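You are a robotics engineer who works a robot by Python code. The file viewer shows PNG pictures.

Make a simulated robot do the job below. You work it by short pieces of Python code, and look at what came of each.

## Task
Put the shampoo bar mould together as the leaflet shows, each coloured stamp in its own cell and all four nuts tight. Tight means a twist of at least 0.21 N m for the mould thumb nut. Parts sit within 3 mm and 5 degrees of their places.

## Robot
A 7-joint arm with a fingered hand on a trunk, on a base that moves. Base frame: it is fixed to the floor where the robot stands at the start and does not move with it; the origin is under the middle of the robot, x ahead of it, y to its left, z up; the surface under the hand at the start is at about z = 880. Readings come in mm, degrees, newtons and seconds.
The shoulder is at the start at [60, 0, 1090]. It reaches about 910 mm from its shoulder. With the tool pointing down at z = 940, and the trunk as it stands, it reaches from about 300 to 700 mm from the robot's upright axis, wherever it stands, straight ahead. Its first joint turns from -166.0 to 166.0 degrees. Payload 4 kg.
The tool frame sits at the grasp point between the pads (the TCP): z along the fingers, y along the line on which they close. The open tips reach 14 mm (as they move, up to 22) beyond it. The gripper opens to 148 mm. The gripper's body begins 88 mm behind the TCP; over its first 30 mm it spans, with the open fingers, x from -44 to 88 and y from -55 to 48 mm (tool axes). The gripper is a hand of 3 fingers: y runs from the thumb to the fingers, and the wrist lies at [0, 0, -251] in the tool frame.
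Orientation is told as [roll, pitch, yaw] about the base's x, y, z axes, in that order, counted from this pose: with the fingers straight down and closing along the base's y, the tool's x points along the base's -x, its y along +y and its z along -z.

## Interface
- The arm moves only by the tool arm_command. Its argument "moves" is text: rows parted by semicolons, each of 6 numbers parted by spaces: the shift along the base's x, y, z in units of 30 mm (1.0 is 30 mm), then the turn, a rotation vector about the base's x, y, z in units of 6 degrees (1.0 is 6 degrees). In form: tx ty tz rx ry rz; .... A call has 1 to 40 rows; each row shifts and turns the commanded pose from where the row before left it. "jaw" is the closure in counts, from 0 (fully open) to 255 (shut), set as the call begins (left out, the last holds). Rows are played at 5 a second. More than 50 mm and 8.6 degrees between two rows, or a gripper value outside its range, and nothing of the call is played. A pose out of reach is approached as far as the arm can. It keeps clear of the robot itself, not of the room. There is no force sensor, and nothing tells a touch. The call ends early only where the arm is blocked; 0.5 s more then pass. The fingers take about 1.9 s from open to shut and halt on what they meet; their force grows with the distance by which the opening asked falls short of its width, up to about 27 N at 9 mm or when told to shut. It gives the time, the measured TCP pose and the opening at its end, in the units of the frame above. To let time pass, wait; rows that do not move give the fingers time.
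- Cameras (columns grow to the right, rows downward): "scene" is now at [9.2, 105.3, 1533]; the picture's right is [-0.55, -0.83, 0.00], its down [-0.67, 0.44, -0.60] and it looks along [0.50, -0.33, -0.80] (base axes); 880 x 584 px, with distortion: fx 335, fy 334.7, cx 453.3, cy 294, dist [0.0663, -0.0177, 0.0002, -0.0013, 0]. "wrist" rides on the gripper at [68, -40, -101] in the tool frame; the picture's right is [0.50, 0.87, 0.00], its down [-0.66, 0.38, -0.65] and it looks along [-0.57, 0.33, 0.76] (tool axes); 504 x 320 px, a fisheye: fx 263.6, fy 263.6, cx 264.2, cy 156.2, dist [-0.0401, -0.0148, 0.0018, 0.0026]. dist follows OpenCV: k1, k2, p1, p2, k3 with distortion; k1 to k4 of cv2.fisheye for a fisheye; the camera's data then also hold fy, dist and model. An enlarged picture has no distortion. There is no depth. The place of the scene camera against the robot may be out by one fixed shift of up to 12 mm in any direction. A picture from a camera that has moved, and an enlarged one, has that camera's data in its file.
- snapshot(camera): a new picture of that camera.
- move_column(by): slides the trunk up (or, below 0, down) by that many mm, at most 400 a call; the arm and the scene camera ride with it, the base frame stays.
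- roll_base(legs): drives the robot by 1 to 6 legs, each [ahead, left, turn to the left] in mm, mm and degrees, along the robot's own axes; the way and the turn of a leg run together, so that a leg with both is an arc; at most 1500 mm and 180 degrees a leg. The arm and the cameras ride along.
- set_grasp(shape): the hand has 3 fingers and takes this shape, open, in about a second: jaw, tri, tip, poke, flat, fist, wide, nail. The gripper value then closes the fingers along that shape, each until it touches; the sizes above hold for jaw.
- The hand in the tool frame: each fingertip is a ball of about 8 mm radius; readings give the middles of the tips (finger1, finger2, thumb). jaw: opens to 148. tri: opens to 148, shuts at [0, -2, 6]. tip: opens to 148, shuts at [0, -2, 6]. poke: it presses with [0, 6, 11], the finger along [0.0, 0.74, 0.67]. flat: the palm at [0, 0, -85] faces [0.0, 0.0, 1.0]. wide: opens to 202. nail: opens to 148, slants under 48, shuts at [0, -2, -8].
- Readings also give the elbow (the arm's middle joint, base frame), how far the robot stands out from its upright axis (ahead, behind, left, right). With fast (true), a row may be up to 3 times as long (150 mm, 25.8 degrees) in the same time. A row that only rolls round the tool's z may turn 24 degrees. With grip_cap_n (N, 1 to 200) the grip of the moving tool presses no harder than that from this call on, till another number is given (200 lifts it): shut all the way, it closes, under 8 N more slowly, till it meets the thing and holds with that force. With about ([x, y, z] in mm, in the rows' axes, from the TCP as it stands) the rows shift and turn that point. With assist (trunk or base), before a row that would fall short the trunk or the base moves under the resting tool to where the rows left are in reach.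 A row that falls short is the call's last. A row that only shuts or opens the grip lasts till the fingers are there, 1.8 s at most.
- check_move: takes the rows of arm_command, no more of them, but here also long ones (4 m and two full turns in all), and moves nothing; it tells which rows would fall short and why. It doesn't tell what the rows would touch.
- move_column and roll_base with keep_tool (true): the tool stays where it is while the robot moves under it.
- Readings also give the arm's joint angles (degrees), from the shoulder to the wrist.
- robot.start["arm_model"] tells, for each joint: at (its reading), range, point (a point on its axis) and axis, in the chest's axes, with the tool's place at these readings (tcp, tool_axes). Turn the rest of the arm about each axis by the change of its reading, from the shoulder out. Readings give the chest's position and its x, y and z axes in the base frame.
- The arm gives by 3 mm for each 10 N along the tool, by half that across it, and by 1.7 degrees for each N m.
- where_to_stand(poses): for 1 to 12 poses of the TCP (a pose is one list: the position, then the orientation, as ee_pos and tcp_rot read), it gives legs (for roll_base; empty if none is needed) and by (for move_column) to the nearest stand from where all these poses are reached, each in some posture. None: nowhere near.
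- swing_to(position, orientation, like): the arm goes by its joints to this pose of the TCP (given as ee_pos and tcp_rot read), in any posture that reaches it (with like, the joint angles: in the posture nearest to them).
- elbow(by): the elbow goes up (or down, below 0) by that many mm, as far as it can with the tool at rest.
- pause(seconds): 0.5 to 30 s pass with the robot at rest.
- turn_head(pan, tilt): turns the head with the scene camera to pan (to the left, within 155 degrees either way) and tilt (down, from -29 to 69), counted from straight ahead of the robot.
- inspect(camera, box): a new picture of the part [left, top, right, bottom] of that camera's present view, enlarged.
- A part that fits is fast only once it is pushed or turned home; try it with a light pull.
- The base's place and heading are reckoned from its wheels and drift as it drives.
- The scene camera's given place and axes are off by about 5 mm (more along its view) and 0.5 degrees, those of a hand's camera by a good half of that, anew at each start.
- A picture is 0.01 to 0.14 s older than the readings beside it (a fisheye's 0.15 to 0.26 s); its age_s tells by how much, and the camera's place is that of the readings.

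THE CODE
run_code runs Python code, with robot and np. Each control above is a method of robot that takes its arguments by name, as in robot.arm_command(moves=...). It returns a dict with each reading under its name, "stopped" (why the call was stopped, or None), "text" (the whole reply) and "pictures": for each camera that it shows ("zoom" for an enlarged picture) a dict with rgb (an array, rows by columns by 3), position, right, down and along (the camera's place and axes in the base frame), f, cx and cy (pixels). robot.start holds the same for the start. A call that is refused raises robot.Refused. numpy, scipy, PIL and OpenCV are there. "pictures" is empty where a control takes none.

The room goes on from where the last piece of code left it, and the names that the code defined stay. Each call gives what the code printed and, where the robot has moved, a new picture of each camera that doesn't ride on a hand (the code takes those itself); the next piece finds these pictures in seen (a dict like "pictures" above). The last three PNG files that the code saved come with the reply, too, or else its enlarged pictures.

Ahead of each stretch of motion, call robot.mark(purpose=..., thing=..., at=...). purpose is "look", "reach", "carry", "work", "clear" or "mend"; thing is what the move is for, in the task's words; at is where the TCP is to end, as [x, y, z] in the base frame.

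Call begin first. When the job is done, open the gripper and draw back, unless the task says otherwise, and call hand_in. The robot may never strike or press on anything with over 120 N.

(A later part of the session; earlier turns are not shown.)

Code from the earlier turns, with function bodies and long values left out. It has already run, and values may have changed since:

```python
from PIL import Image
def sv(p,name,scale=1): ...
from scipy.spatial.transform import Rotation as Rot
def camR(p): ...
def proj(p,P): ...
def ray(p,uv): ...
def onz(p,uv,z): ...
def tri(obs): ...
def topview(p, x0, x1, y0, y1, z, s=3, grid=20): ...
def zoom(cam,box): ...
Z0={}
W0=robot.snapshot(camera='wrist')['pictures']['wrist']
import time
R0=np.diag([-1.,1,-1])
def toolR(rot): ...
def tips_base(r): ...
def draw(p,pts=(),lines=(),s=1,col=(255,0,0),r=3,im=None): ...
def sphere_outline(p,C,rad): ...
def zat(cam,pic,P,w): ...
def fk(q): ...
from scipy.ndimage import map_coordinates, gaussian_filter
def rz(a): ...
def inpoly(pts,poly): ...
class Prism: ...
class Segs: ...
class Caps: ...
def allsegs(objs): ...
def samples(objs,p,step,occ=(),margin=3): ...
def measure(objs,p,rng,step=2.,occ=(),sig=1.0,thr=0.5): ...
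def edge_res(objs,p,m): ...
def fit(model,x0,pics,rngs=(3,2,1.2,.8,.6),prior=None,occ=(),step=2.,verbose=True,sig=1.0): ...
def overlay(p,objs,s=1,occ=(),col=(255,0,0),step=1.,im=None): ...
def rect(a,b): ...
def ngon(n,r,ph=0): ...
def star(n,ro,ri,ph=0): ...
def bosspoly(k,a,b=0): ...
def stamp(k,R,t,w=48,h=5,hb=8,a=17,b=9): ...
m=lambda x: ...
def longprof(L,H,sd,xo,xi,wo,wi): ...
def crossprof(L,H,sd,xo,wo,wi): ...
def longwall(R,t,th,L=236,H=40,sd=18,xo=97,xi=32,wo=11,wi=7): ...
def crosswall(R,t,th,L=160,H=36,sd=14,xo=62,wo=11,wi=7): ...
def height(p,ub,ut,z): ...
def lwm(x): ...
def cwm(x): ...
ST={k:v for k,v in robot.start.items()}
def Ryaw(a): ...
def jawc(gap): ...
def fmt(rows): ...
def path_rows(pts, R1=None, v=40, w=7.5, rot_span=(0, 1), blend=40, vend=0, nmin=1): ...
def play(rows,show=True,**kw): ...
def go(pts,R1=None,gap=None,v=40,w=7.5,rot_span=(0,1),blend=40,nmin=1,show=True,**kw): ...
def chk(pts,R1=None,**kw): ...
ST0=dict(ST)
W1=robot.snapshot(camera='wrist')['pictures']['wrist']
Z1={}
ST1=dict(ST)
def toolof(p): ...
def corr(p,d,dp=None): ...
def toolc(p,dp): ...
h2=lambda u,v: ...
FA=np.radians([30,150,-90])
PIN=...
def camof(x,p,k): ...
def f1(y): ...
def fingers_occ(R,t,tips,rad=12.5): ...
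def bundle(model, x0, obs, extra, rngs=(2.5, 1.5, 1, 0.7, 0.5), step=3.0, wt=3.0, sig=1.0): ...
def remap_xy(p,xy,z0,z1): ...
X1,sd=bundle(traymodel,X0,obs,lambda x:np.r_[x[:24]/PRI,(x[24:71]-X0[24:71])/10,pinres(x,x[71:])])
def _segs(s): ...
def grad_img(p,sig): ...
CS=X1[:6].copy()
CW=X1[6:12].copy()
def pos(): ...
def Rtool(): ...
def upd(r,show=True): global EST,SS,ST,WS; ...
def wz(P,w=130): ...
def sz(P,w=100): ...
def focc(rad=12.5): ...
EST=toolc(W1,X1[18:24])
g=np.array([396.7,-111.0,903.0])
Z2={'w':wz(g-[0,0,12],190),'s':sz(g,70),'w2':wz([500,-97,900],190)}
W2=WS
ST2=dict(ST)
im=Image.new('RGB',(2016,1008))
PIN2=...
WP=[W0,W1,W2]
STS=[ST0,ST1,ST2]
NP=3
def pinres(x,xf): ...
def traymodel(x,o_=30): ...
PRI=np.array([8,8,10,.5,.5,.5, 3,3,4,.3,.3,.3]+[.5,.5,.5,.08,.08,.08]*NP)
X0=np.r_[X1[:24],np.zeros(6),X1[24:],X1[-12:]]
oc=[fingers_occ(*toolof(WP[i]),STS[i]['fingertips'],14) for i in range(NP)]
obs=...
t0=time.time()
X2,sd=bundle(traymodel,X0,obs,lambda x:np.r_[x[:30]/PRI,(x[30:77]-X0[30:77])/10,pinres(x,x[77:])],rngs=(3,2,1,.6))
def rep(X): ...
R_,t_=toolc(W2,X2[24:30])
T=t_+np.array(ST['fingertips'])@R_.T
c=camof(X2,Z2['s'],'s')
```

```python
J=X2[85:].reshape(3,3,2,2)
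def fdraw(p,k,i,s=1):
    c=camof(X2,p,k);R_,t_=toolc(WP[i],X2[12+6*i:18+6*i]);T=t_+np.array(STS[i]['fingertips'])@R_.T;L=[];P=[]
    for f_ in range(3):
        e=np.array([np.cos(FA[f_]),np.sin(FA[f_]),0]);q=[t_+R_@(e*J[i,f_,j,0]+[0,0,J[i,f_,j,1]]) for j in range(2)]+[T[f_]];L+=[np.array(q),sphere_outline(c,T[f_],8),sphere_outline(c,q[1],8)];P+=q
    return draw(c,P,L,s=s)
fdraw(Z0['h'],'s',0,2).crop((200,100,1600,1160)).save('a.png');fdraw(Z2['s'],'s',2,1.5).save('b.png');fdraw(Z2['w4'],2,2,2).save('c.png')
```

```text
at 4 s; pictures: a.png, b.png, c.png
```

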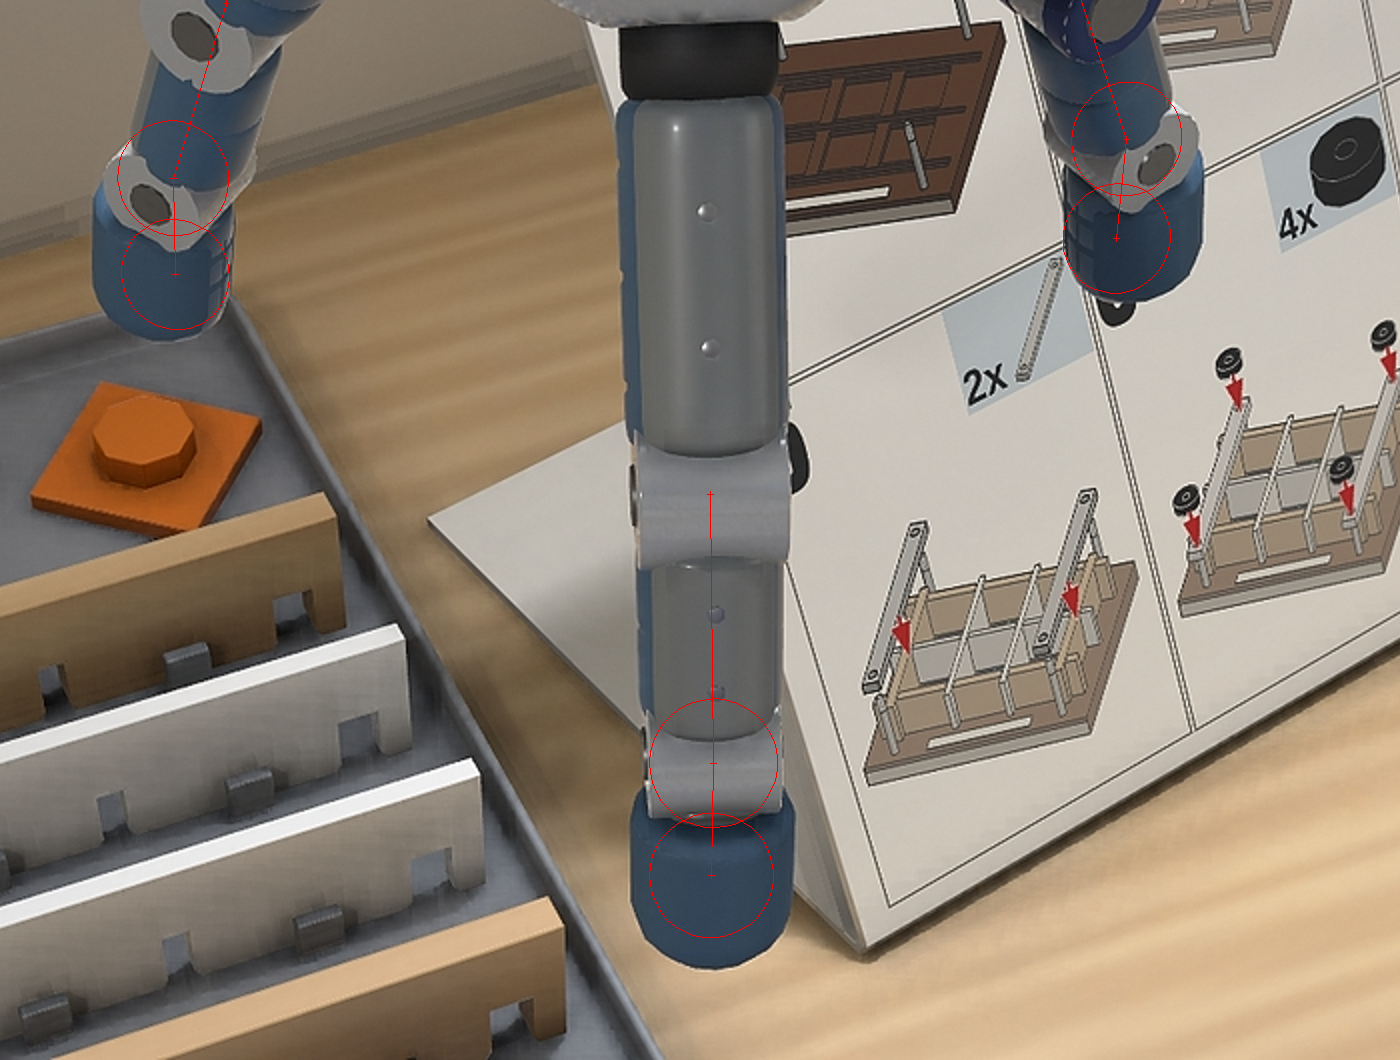

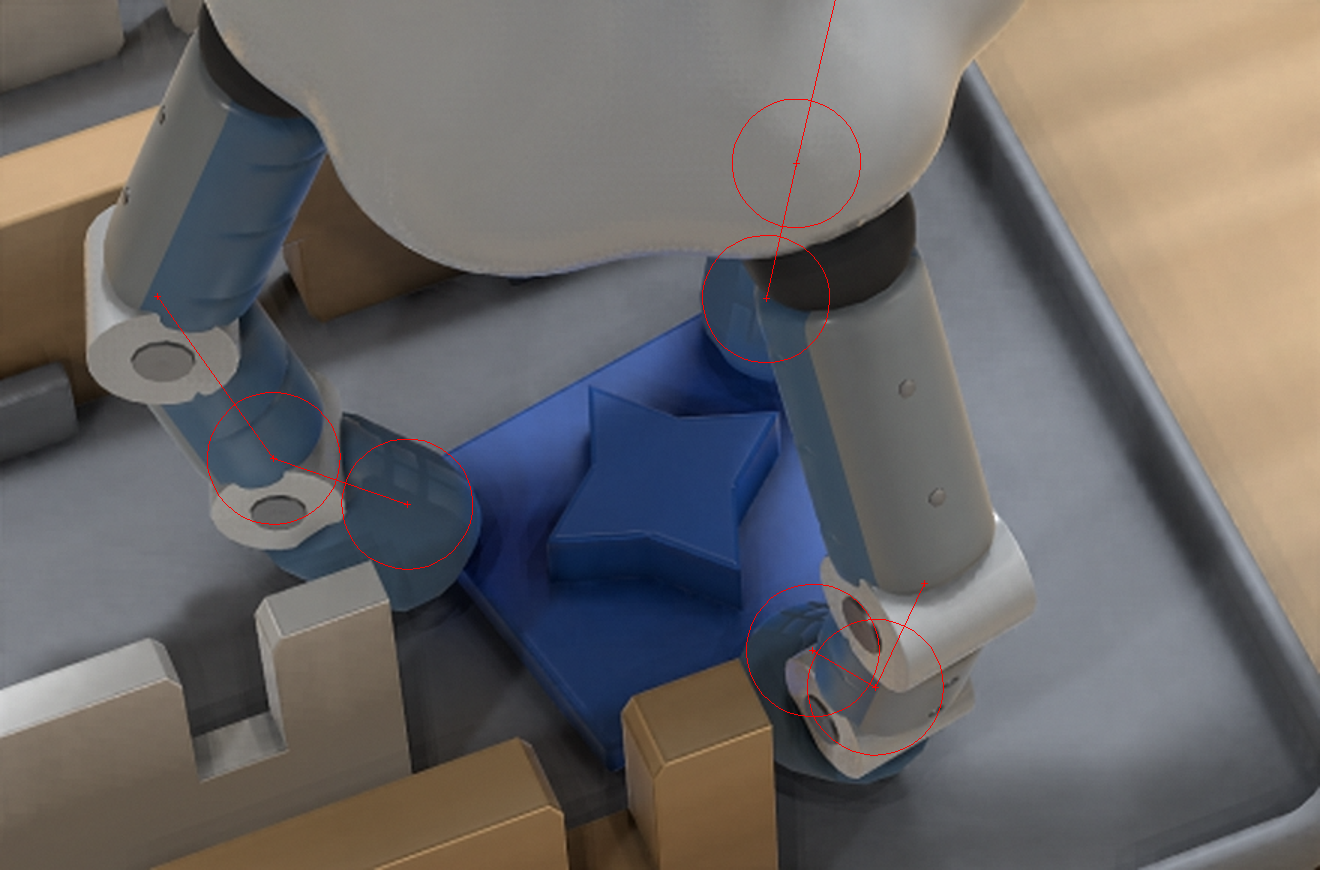

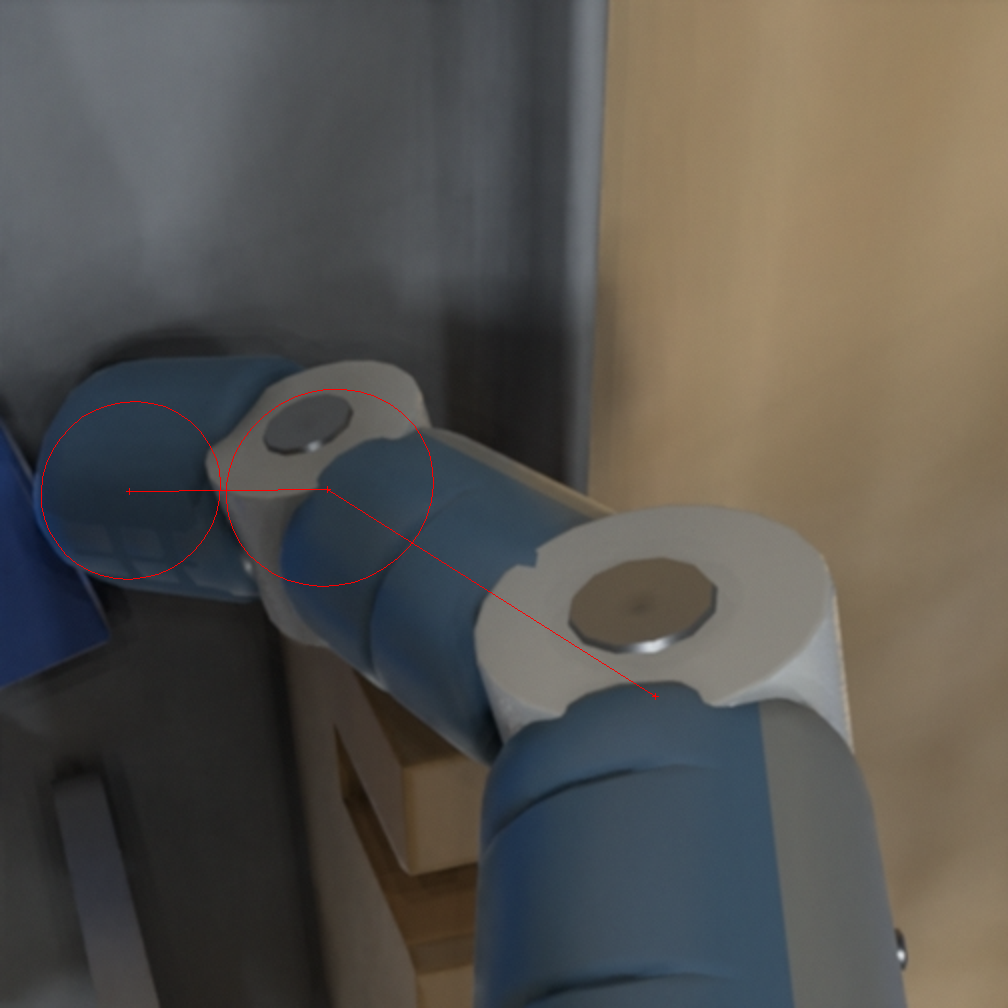

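```python
CS=X2[:6].copy();CW=X2[6:12].copy()
play([[0.8,-1.0,-1.6,0,0,0]])
play([[0,0,0,0,0,0]],jaw=255,grip_cap_n=10)
DIM=dict(w=48.6,h=5.6,hb=8.6)
BOSS={'blue':(17,8.9)}
def Rv(v): return Rot.from_rotvec(np.radians(v)).as_matrix()
def stm(k): return lambda x:stamp(k,Rv([x[3],x[4],0])@rz(x[5]),x[:3],DIM['w'],DIM['h'],DIM['hb'],*BOSS[k])
pw=wz(pos()-[0,0,12],170);ps=sz(pos(),70)
xs=fit(stm('blue'),[397.2,-112.2,880.5,0,0,1.6],[pw],occ=focc(14),prior=[5,5,5,5,5,10],rngs=(4,3,2,1,.6))
xs2=fit(stm('blue'),[397.2,-112.2,880.5,0,0,1.6],[ps],occ=focc(14)+traymodel(X2)[2:],prior=[5,5,.1,.1,.1,10],rngs=(4,3,2,1,.6))
overlay(pw,stm('blue')(xs),2,focc()).save('a.png');overlay(ps,stm('blue')(xs2),1,focc()).save('b.png')
```

```text
t 4.9 pos [395.7, -112.5, 902.2] cam [ 394.77 -112.72  902.4 ] rot [-0.1, 0.1, 32.0] [-0.17  0.15 32.2 ] gap 46.2 tips [[28.1, 15.1, 5.5], [-27.3, 16.3, 6.0], [-0.4, -30.0, 6.4]] 
 q [-102.3, -44.0, -105.9, 126.9, -55.5, 54.3, -91.1] base [0.9, 2.8, -0.1] chest [0.5, -0.7, 1088.9] stop None
t 5.6 pos [395.9, -113.2, 902.8] cam [ 395.49 -114.05  902.27] rot [-0.1, 0.1, 32.0] [-0.14  0.11 32.03] gap 42.5 tips [[21.4, 13.8, 6.3], [-28.3, 16.8, 4.8], [0.0, -29.1, 5.7]] 
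 q [-102.2, -43.9, -105.9, 126.9, -55.5, 54.4, -91.2] base [0.9, 2.8, -0.1] chest [0.4, -0.7, 1088.9] stop None
fit [ 396.31 -113.79  883.58   -0.02    0.61    0.31] n [108] med [0.04]
fit [ 397.55 -112.3   880.5     0.      0.      0.16] n [77] med [0.06]
at 6 s; pictures: scene, a.png, b.png
```

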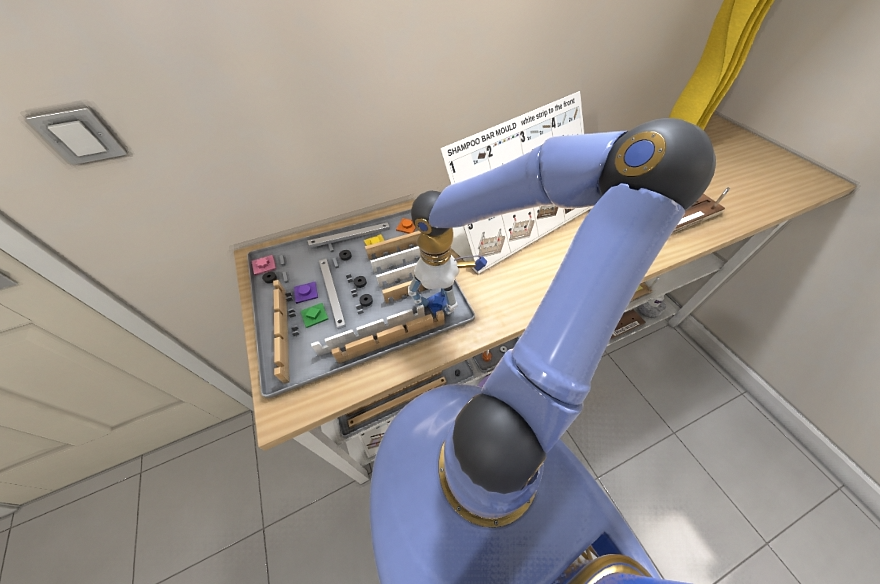

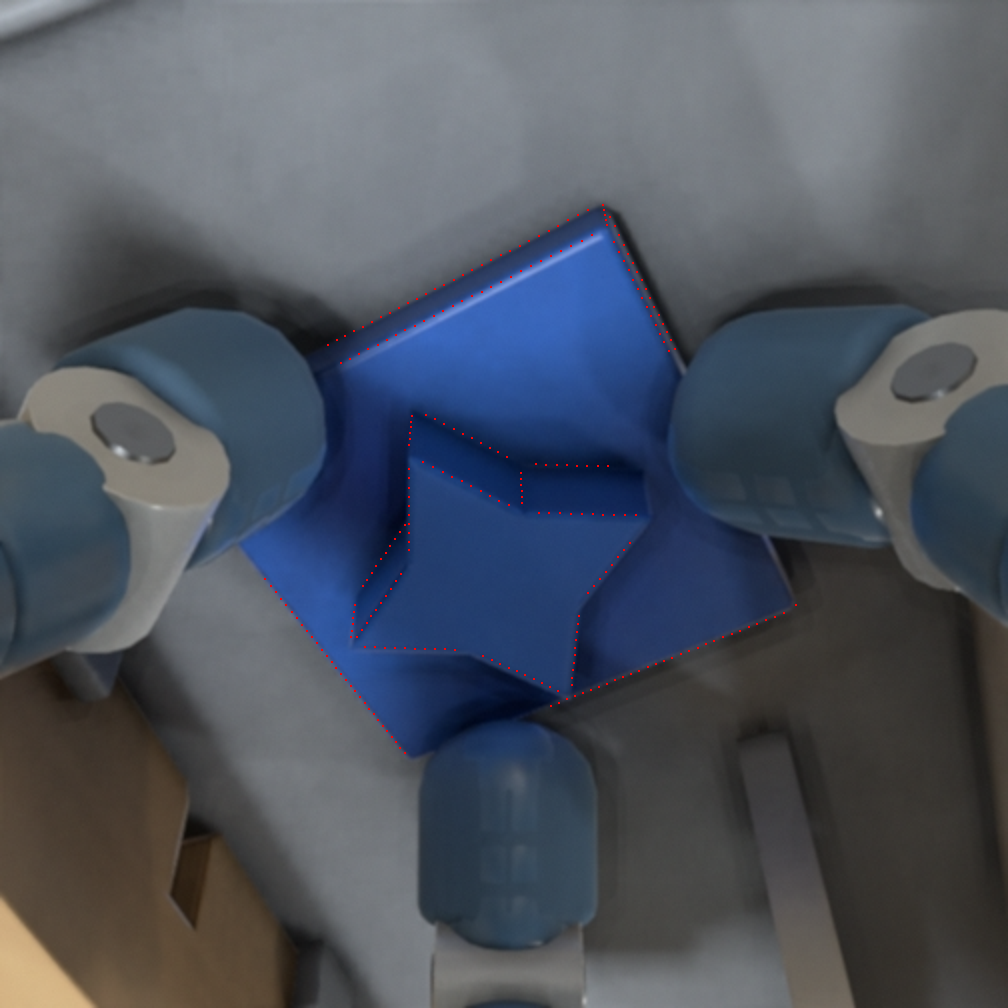

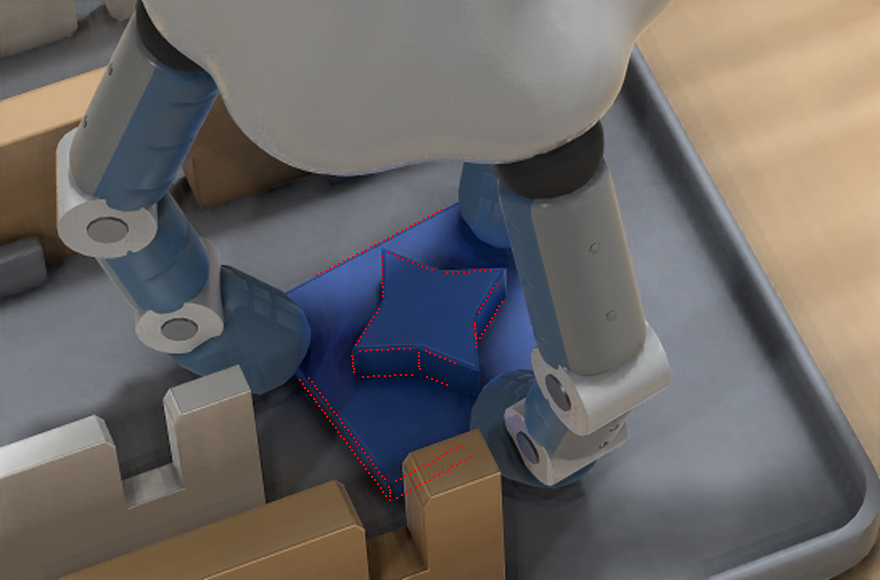

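```python
pa=corr(Z2['w'],CW);oa=fingers_occ(*toolof(W2),ST2['fingertips'],14)
for P_,O_,tt in ((pa,oa,toolof(W2)[1]),(pw,focc(14),pos())):
    x=fit(stm('blue'),[397.2,-112.2,881.5,0,0,1.2],[P_],occ=O_,prior=[5,5,5,5,5,10],rngs=(3,2,1,.6));print(x[:3]-tt)
    x=fit(stm('blue'),[397.2,-112.2,881.5,0,0,1.2],[P_],occ=O_,prior=[5,5,5,.01,.01,10],rngs=(3,2,1,.6));print(x[:3]-tt)
# camera pose against the walls
def campose(p,objs,occ,rngs=(4,3,2,1,.6)):
    x,sd=bundle(lambda x:objs,np.zeros(6),[((lambda x,q=q:corr(q,CW,x)),occ) for q in p],lambda x:x/[3,3,3,.3,.3,.3],rngs=rngs,step=2);return x,sd
pw2=wz([500,-97,900],190);pw3=wz([370,-50,900],150)
print(campose([pw,pw2,pw3],traymodel(X2)[2:],focc(14)))
print(campose([Z2['w'],Z2['w2'],Z2['w3']],traymodel(X2)[2:],oa))
s6=sz(pos()-[0,0,8],45);sv(s6,'a.png');sv(wz(pos()+Rtool()@[-28,17,8],70),'b.png',2)
```

```text
fit [ 396.67 -113.28  880.85   -0.09    0.62    1.78] n [119] med [0.05]
[  1.38  -1.94 -22.06]
fit [ 396.72 -113.14  880.71   -0.      0.      1.8 ] n [118] med [0.07]
[  1.44  -1.8  -22.2 ]
fit [ 396.31 -113.8   883.59   -0.03    0.62    0.31] n [108] med [0.04]
[  0.82   0.25 -18.68]
fit [ 396.34 -113.68  883.48    0.      0.      0.31] n [104] med [0.06]
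[  0.85   0.36 -18.78]
[(104, 0.1), (416, 0.11), (159, 0.06)]
(array([ 0.78,  1.16, -2.56, -0.17, -0.25,  0.12]), array([0.04, 0.06, 0.07, 0.04, 0.03, 0.03]))
[(219, 0.07), (434, 0.11), (86, 0.07)]
(array([ 0.36,  0.67,  0.39, -0.19, -0.04,  0.02]), array([0.03, 0.05, 0.07, 0.04, 0.03, 0.03]))
at 6 s; pictures: a.png, b.png
```

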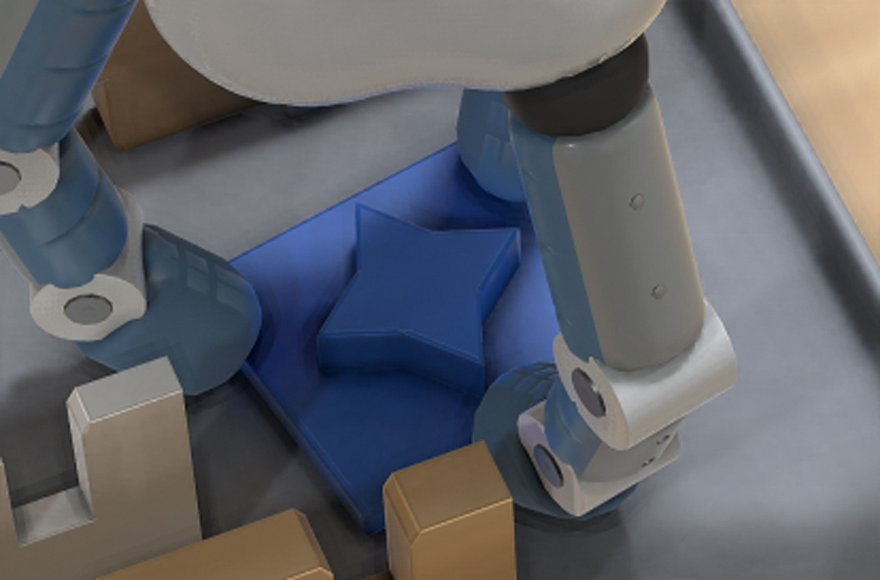

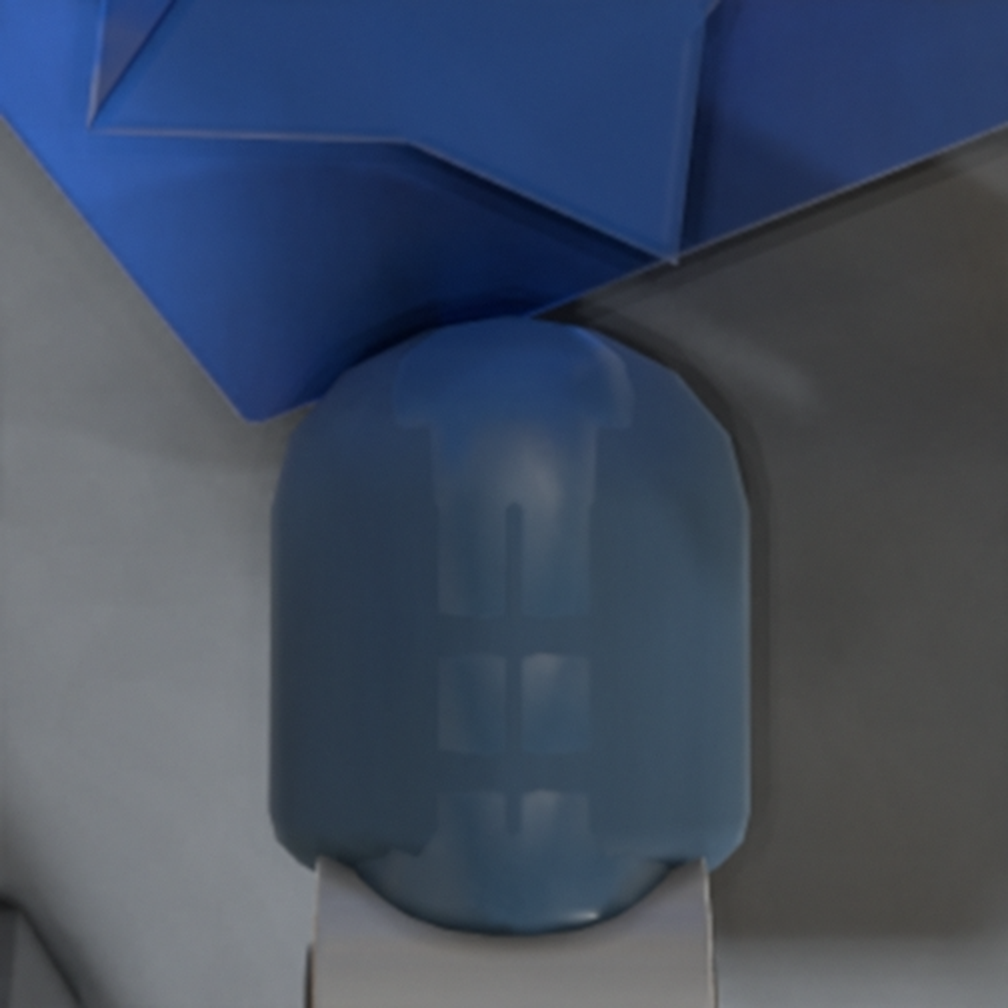

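```python
Z3={'w':pw,'w2':pw2,'w3':pw3,'s':ps,'s6':s6,'a':corr(zoom('wrist',[90,80,230,180]),CW),'b':corr(zoom('wrist',[300,70,440,170]),CW)};W3=WS;ST3=dict(ST)
robot.mark(purpose='mend',thing='blue stamp',at=[396,-113,904])
Zr=[0,0,0,0,0,0]
play([[0.3,0.3,1.7,0,0,0],Zr,Zr,Zr,Zr],jaw=255)
pw=wz(pos()-[0,0,12],170);ps=sz(pos(),70)
xs=fit(stm('blue'),[397.2,-113.2,883.5,0,0,1.],[pw],occ=focc(14),prior=[5,5,5,5,5,10],rngs=(4,3,2,1,.6))
overlay(pw,stm('blue')(xs),2,focc()).save('a.png');sv(ps,'b.png')
```

```text
t 7.0 pos [396.7, -113.7, 902.6] cam [ 396.81 -112.33  902.51] rot [-0.1, 0.2, 32.0] [-0.16  0.15 31.99] gap 38.1 tips [[12.3, 6.6, 4.0], [-26.1, 17.1, 6.4], [0.3, -28.4, 5.8]] 
 q [-102.3, -44.0, -105.8, 126.7, -55.3, 54.6, -91.3] base [0.9, 2.8, -0.1] chest [0.6, -0.8, 1088.8] stop None
fit [ 396.97 -112.5   883.22    0.19   -1.95   -0.87] n [57] med [0.06]
at 7 s; pictures: scene, a.png, b.png
```

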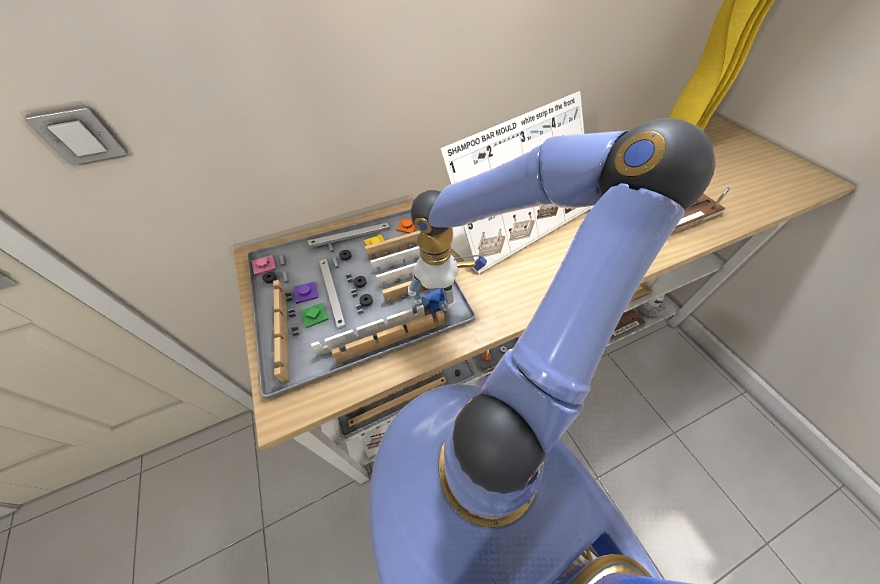

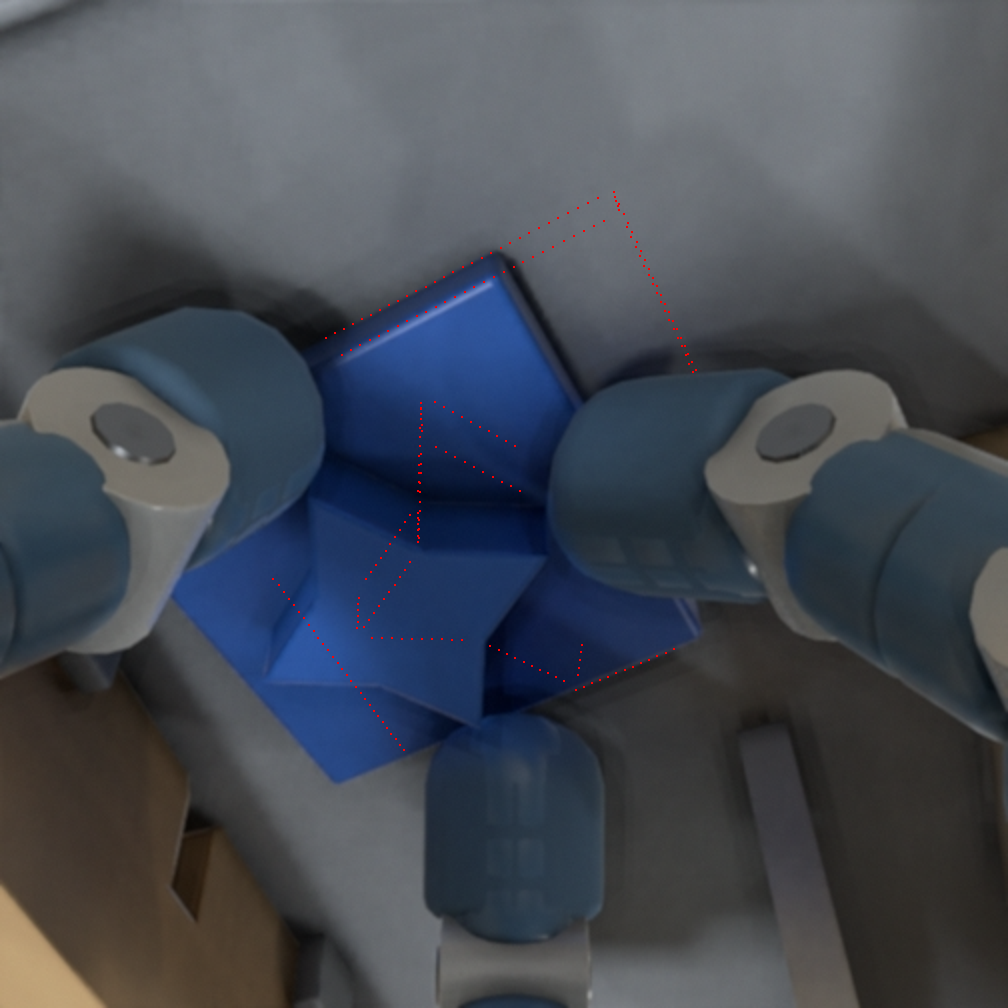

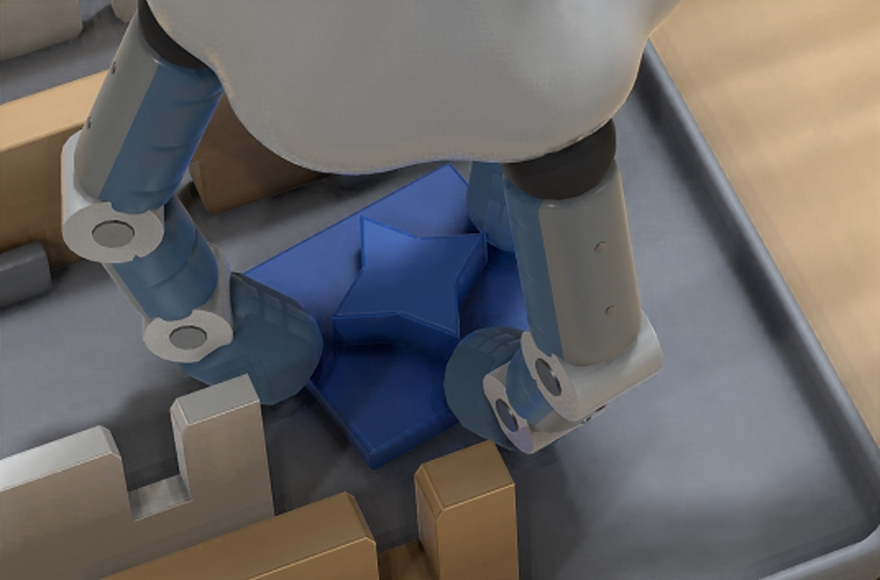

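```python
Z4={'w':pw,'w2':wz([500,-97,900],190),'w3':wz([370,-50,900],150),'s':ps};W4=WS;ST4=dict(ST)
xs=fit(stm('blue'),[407,-112.2,883.5,0,0,0.],[pw],occ=focc(14),prior=[5,5,5,5,5,10],rngs=(4,3,2,1,.6));print(xs[:3]-pos())
print(campose([Z4['w'],Z4['w2'],Z4['w3']],traymodel(X2)[2:],focc(14)),pos())
# bundle again: poses 1,2 have stale pictures (free pose for edges), poses 0,3,4 are at rest
WP=[W0,W1,W2,W3,W4];STS=[ST0,ST1,ST2,ST3,ST4];NP=5;O=12+6*NP
def pinres(x,xf):
    r=[];J=xf[8:].reshape(3,3,2,2);nz=[x[12:18],np.zeros(6),x[30:36]+np.r_[toolof(W3)[1]-toolof(W2)[1]+[0,1.2,0],0,0,0]*0]
    for p,k,i,f_,j,uv in PIN2:
        if k=='s' and i==1: continue
        dp=x[12:18] if i==0 else np.zeros(6)
        c=corr(p,x[:6]) if k=='s' else corr(p,x[6:12],dp);R,t=toolc(WP[i],dp);e=np.array([np.cos(FA[f_]),np.sin(FA[f_]),0]);l=R@np.array([-e[1],e[0],0])
        X=t+R@(e*J[i,f_,j,0]+[0,0,J[i,f_,j,1]]);X=X+l*np.sign(l@(c['position']-X))*xf[j+4*(f_==2)]
        r+=list((proj(c,X)[0]-uv)/p['f']*np.linalg.norm(X-c['position'])/(.5 if (k=='s' and i==2) else .25))
    for i in range(3):
        for f_ in range(3):
            tp=np.array(STS[i]['fingertips'][f_]);tp=np.array([np.hypot(tp[0],tp[1]),tp[2]]);o=4*(f_==2)
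            r+=[(np.linalg.norm(J[i,f_,0]-J[i,f_,1])-xf[2+o])/.1,(np.linalg.norm(J[i,f_,1]-tp)-xf[3+o])/(.4 if i!=1 else 3)]
        r+=list((J[i,0]-J[i,1]).ravel()/.3)
    r+=list((xf[:4]-xf[4:8])/[2,.3,5,3])
    return np.array(r)
tight=[.4,.4,.4,.08,.08,.08];loose=[5,5,8,.5,.5,.5]
PRI=np.array([8,8,10,.5,.5,.5, 3,3,4,.3,.3,.3]+tight+loose+loose+tight+tight)
X0=np.r_[X2[:30],[.8,1.1,-2.5,0,0,0]*2,X2[30:]]
oc=[fingers_occ(*toolof(WP[i]),STS[i]['fingertips'],14) for i in range(NP)]
def tm(x): return traymodel(x,O)[2:]
obs=[((lambda x,p=Z0[k]:camof(x,p,'s')),oc[0]) for k in ('lw','lw2','cw')]+[((lambda x,p=Z0[k]:camof(x,p,0)),oc[0]) for k in ('w1','w2','w3')]+[((lambda x,p=Z1[k]:camof(x,p,1)),oc[1]) for k in ('w1','w2','w3','w4')]+[((lambda x,p=Z3[k]:camof(x,p,3)),oc[3]) for k in ('w','w2','w3')]+[((lambda x,p=Z4[k]:camof(x,p,4)),oc[4]) for k in ('w','w2','w3')]
X3,sd=bundle(tm,X0,obs,lambda x:np.r_[x[:O]/PRI,(x[O:O+47]-X0[O:O+47])/10,pinres(x,x[O+47:])],rngs=(2,1,.7,.6),step=4)
def rep(X): print('scene',X[:6],'wrist',X[6:12],'\nnoise',X[12:O].reshape(-1,6),'\nz',X[O],'\nlong',X[O+9:O+27],'\ncross',X[O+27:O+47],'\nfinger',X[O+47:O+55],'\n',X[O+55:].reshape(-1,4),'\nsd',sd[:12],sd[O]);print(pinres(X,X[O+47:]))
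rep(X3)
```

```text
fit [ 407.13 -113.68  885.05   -1.24    0.73   -0.15] n [80] med [0.06]
[ 10.33  -1.34 -17.46]
[(91, 0.09), (429, 0.1), (118, 0.06)]
(array([-0.09,  0.01, -2.08, -0.09, -0.17,  0.11]), array([0.04, 0.06, 0.07, 0.04, 0.03, 0.03])) [ 396.81 -112.33  902.51]
[(618, 0.06), (455, 0.07), (724, 0.06), (735, 0.06), (764, 0.06), (755, 0.12), (114, 0.13), (322, 0.11), (495, 0.15), (401, 0.21), (56, 0.09), (217, 0.12), (85, 0.05), (50, 0.08), (225, 0.11), (65, 0.05)]
scene [ 3.67  5.39  0.4   0.26  0.02 -0.21] wrist [-2.74  1.14 -4.29 -0.04 -0.16 -0.48] 
noise [[ 0.56 -0.15  0.13  0.08  0.11 -0.03]
 [-1.66 -1.37  0.82  0.38  0.13 -0.19]
 [-0.    0.    0.   -0.   -0.    0.  ]
 [ 0.21  0.47 -0.17  0.   -0.04  0.04]
 [-0.64 -0.61  0.22  0.01 -0.05 -0.  ]] 
z 882.3631581558968 
long [367.93  21.36  79.81 404.86  49.03  79.82 515.35 205.64 -15.51  10.06   6.12 236.15  44.64  22.89  98.03  31.96  11.03   7.09] 
cross [ 456.63  -90.03   79.79  505.86  -98.87   79.77  555.   -107.69   79.76  603.99 -116.48   79.8    10.16    6.29  160.14   39.26   17.27   66.04   10.97
    6.97] 
finger [ 8.91  8.03 34.46 19.89  7.96  8.   33.21 19.47] 
 [[ 66.32 -45.9   78.29 -13.59]
 [ 66.27 -45.94  78.3  -13.64]
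 [ 66.56 -43.55  79.56 -13.05]
 [ 53.9  -39.67  40.93  -7.79]
 [ 53.91 -39.7   40.93  -7.78]
 [ 58.94 -39.15  39.46 -12.23]
 [ 56.33 -40.47  46.2   -7.53]
 [ 56.28 -40.3   45.96  -7.41]
 [ 58.71 -38.84  40.16 -11.24]] 
sd [1.24 0.94 1.67 0.03 0.1  0.13 0.3  0.99 1.2  0.05 0.11 0.12] 1.5533302069575943
[-0.39  0.47  0.28 -0.4   0.44 -1.59  0.88  1.17  1.45  0.89 -0.27 -0.08 -0.07  0.07  0.03  0.06  0.38 -0.28  0.79  0.87 -0.39  0.39 -0.73 -1.04 -0.01 -0.13
 -0.15 -0.38  0.32 -0.06  0.5  -0.39  0.85 -0.83 -0.63  0.59  0.13  0.28 -0.38 -0.5   0.04  0.31  0.12 -0.27 -0.62 -0.98  0.14  0.13 -0.01  0.16 -0.33 -0.76
 -0.03 -0.84  0.16  0.32 -0.03  0.08 -0.02 -0.02  0.03 -1.37  0.18  1.57  0.46  0.92  0.16 -0.56  0.78 -0.42  0.47  0.1   0.25  0.14]
at 7 s; pictures: 095_zoom.png, 096_zoom.png
```

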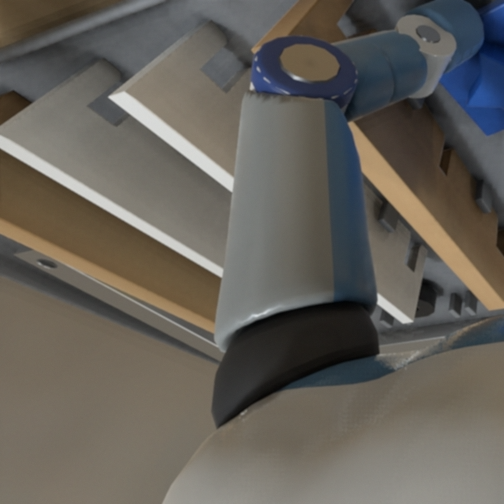

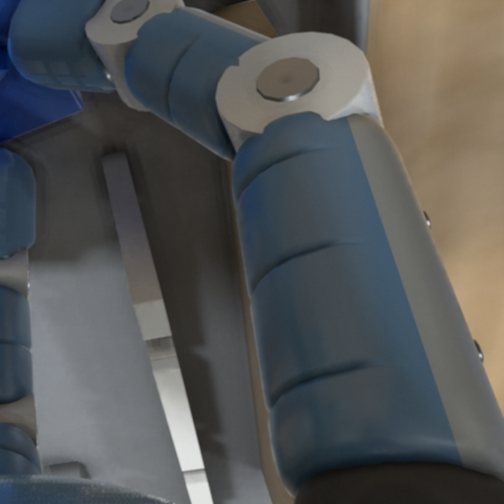

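```python
CS=X3[:6].copy();CW=X3[6:12].copy();ZT=X3[O]
m8=lambda x:stamp('blue',rz(x[2]),[x[0],x[1],ZT],*x[3:])
for P_ in ([corr(Z0['bl'],CS),corr(Z0['w1'],CW,X3[12:18]),corr(Z1['w1'],CW,X3[18:24])],):
    xb=fit(m8,[397,-112.5,1.5,48,5.6,8.6,17,9],P_,prior=[20,20,20,5,5,5,5,5],occ=tm(X3)+oc[1],rngs=(2,1,.6,.6))
m9=lambda x:stamp('blue',rz(x[2]),[x[0],x[1],x[8]],*x[3:8])
xb3=fit(m9,[397,-112.5,0.3,48,5.6,8.6,17,9,ZT],[corr(Z3['w'],CW,X3[30:36]),corr(Z3['s6'],CS)],prior=[20,20,20,5,5,5,5,5,5],occ=tm(X3)+oc[3],rngs=(2,1,.6,.6))
DIM=dict(w=xb3[3],h=xb3[4],hb=xb3[5]);BOSS['blue']=tuple(xb3[6:8])
Z4['s6']=sz(pos()+[8,0,-12],45)
for Z,i,x0,STi in ((Z3,3,[397,-112.5,ZT,0,0,0.3],ST3),(Z4,4,[407,-113,ZT,0,0,0],ST4)):
    dp=X3[12+6*i:18+6*i]
    x=fit(stm('blue'),x0,[corr(Z['w'],CW,dp),corr(Z['s6'],CS)],occ=tm(X3)+oc[i],prior=[5,5,5,5,5,10],rngs=(3,2,1,.6))
    R_,t_=toolc(WP[i],dp);T=t_+np.array(STi['fingertips'])@R_.T;print('tool',t_,'tips in stamp frame\n',(T-x[:3])@(Rv([x[3],x[4],0])@rz(x[5])))
overlay(corr(Z4['s6'],CS),stm('blue')(x),1,oc[4]).save('a.png');sv(wz(pos()+Rtool()@[-26,17,8],70),'b.png',2);sv(wz(pos()+Rtool()@[10,6,8],70),'c.png',2)
```

```text
fit [ 396.89 -112.31    1.48   48.38    5.41    8.89   16.9     8.8 ] n [168, 135, 191] med [0.06, 0.19, 0.1]
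fit [ 397.01 -112.51    0.23   48.33    5.74    9.     17.28    9.01  882.17] n [105, 80] med [0.07, 0.04]
fit [ 397.01 -112.5   882.15    0.11    0.03    0.2 ] n [105, 78] med [0.06, 0.04]
tool [ 395.7  -113.58  902.09] tips in stamp frame
 [[-26.78  -0.65  13.62]
 [ 13.84  28.15  15.01]
 [ 14.04 -25.78  14.38]]
fit [ 407.55 -112.69  882.75   -0.51   -0.31   -0.3 ] n [75, 75] med [0.1, 0.11]
tool [ 396.16 -112.95  902.74] tips in stamp frame
 [[-25.22  -1.46  16.12]
 [  1.63  27.94  13.74]
 [  3.62 -24.63  14.04]]
at 7 s; pictures: a.png, b.png, c.png
```

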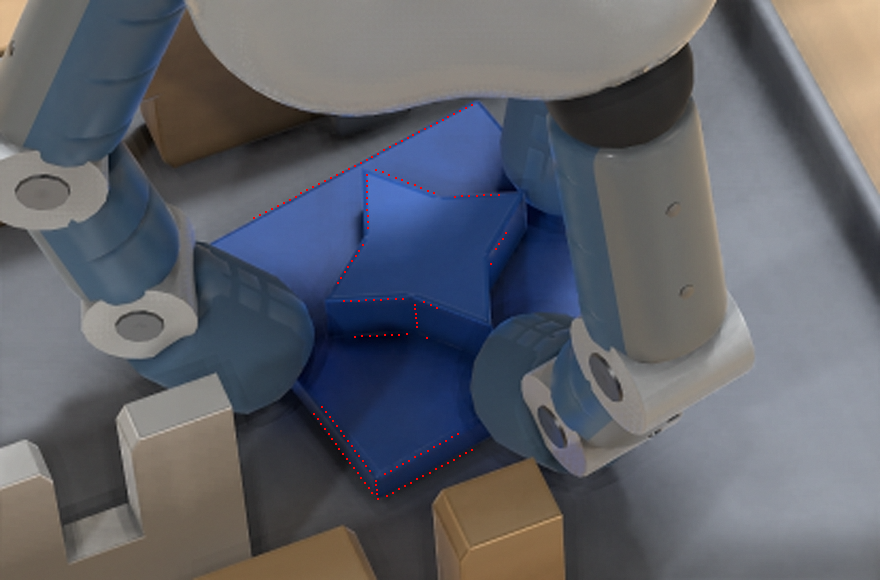

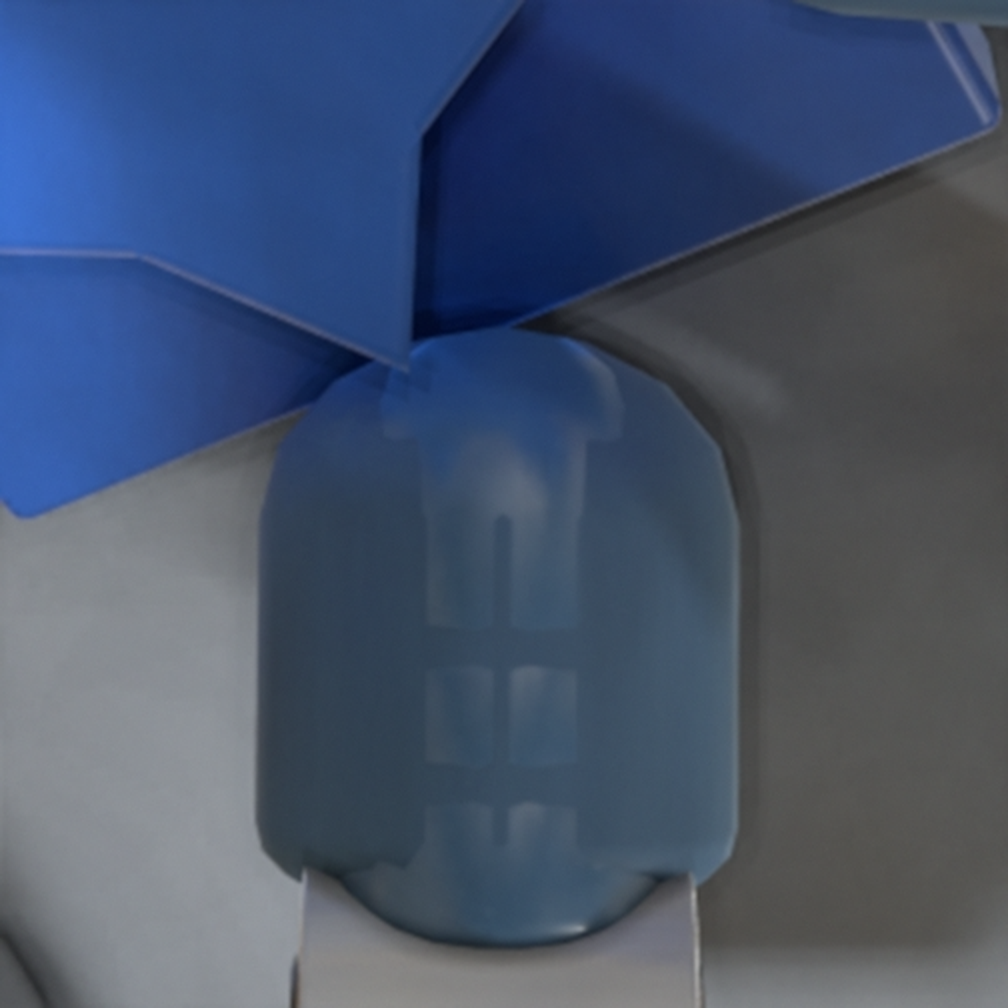

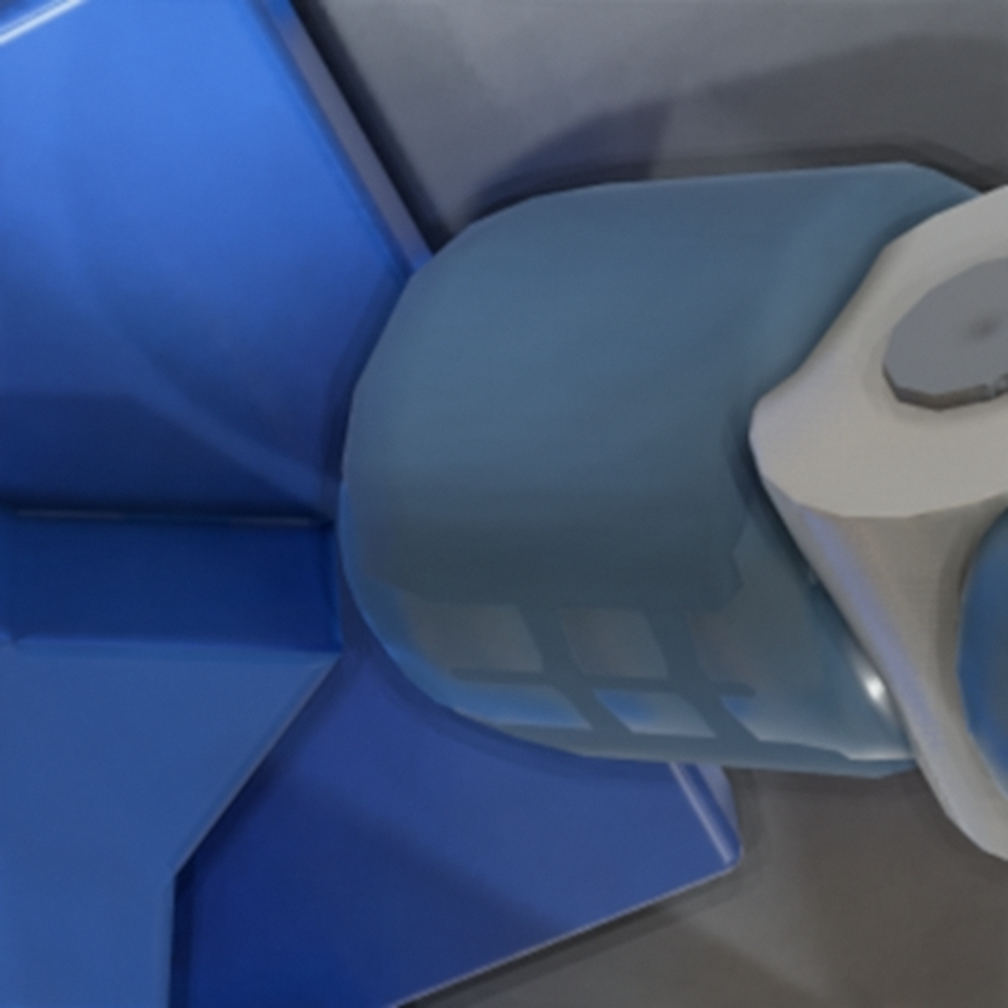

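```python
play([Zr,[1.5,0,2.5,0,0,0],[3.5,0,1,0,0,0],[2.3,0,0,0,0,0],Zr,Zr],jaw=jawc(47))
def see_stamp(k,x0,flat=False,occ=(),show=True,rngs=(4,3,2,1,.6),scene=True):
    pw=wz(np.array(x0[:3])+[0,0,8],170);ps=sz(np.array(x0[:3])+[0,0,8],50)
    pr=[5,5,5,.01,.01,10] if flat else [5,5,5,5,5,10];O_=focc(14)+list(occ)
    x=fit(stm(k),x0,[pw],occ=O_,prior=pr,rngs=rngs)
    T=pos()+np.array(ST['fingertips'])@Rtool().T;print('rel',x[:3]-pos(),'tips in stamp',((T-x[:3])@(Rv([x[3],x[4],0])@rz(x[5]))).round(1).tolist())
    if show: overlay(pw,stm(k)(x),1.5,O_).save('a.png');overlay(ps,stm(k)(x),1,O_,step=2).save('b.png')
    return x
xs=see_stamp('blue',[407.5,-112.7,ZT,0,0,0],True,tm(X3))
```

```text
t 8.8 pos [403.7, -113.6, 906.5] cam [ 402.59 -113.9   905.83] rot [0.0, 0.2, 32.0] [-0.04  0.2  32.02] gap 47.5 tips [[26.9, 16.1, 6.6], [-27.5, 15.1, 5.6], [-0.6, -30.8, 6.7]] 
 q [-103.3, -44.4, -105.9, 125.2, -54.9, 55.5, -91.6] base [0.9, 2.8, -0.1] chest [0.7, -0.8, 1088.8] stop None
fit [ 408.97 -116.54  883.53   -0.     -0.      1.11] n [111] med [0.14]
rel [  6.38  -2.64 -22.3 ] tips in stamp [[-37.7, 2.7, 15.8], [9.5, 29.8, 16.6], [10.0, -23.4, 15.6]]
at 9 s; pictures: scene, a.png, b.png
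```

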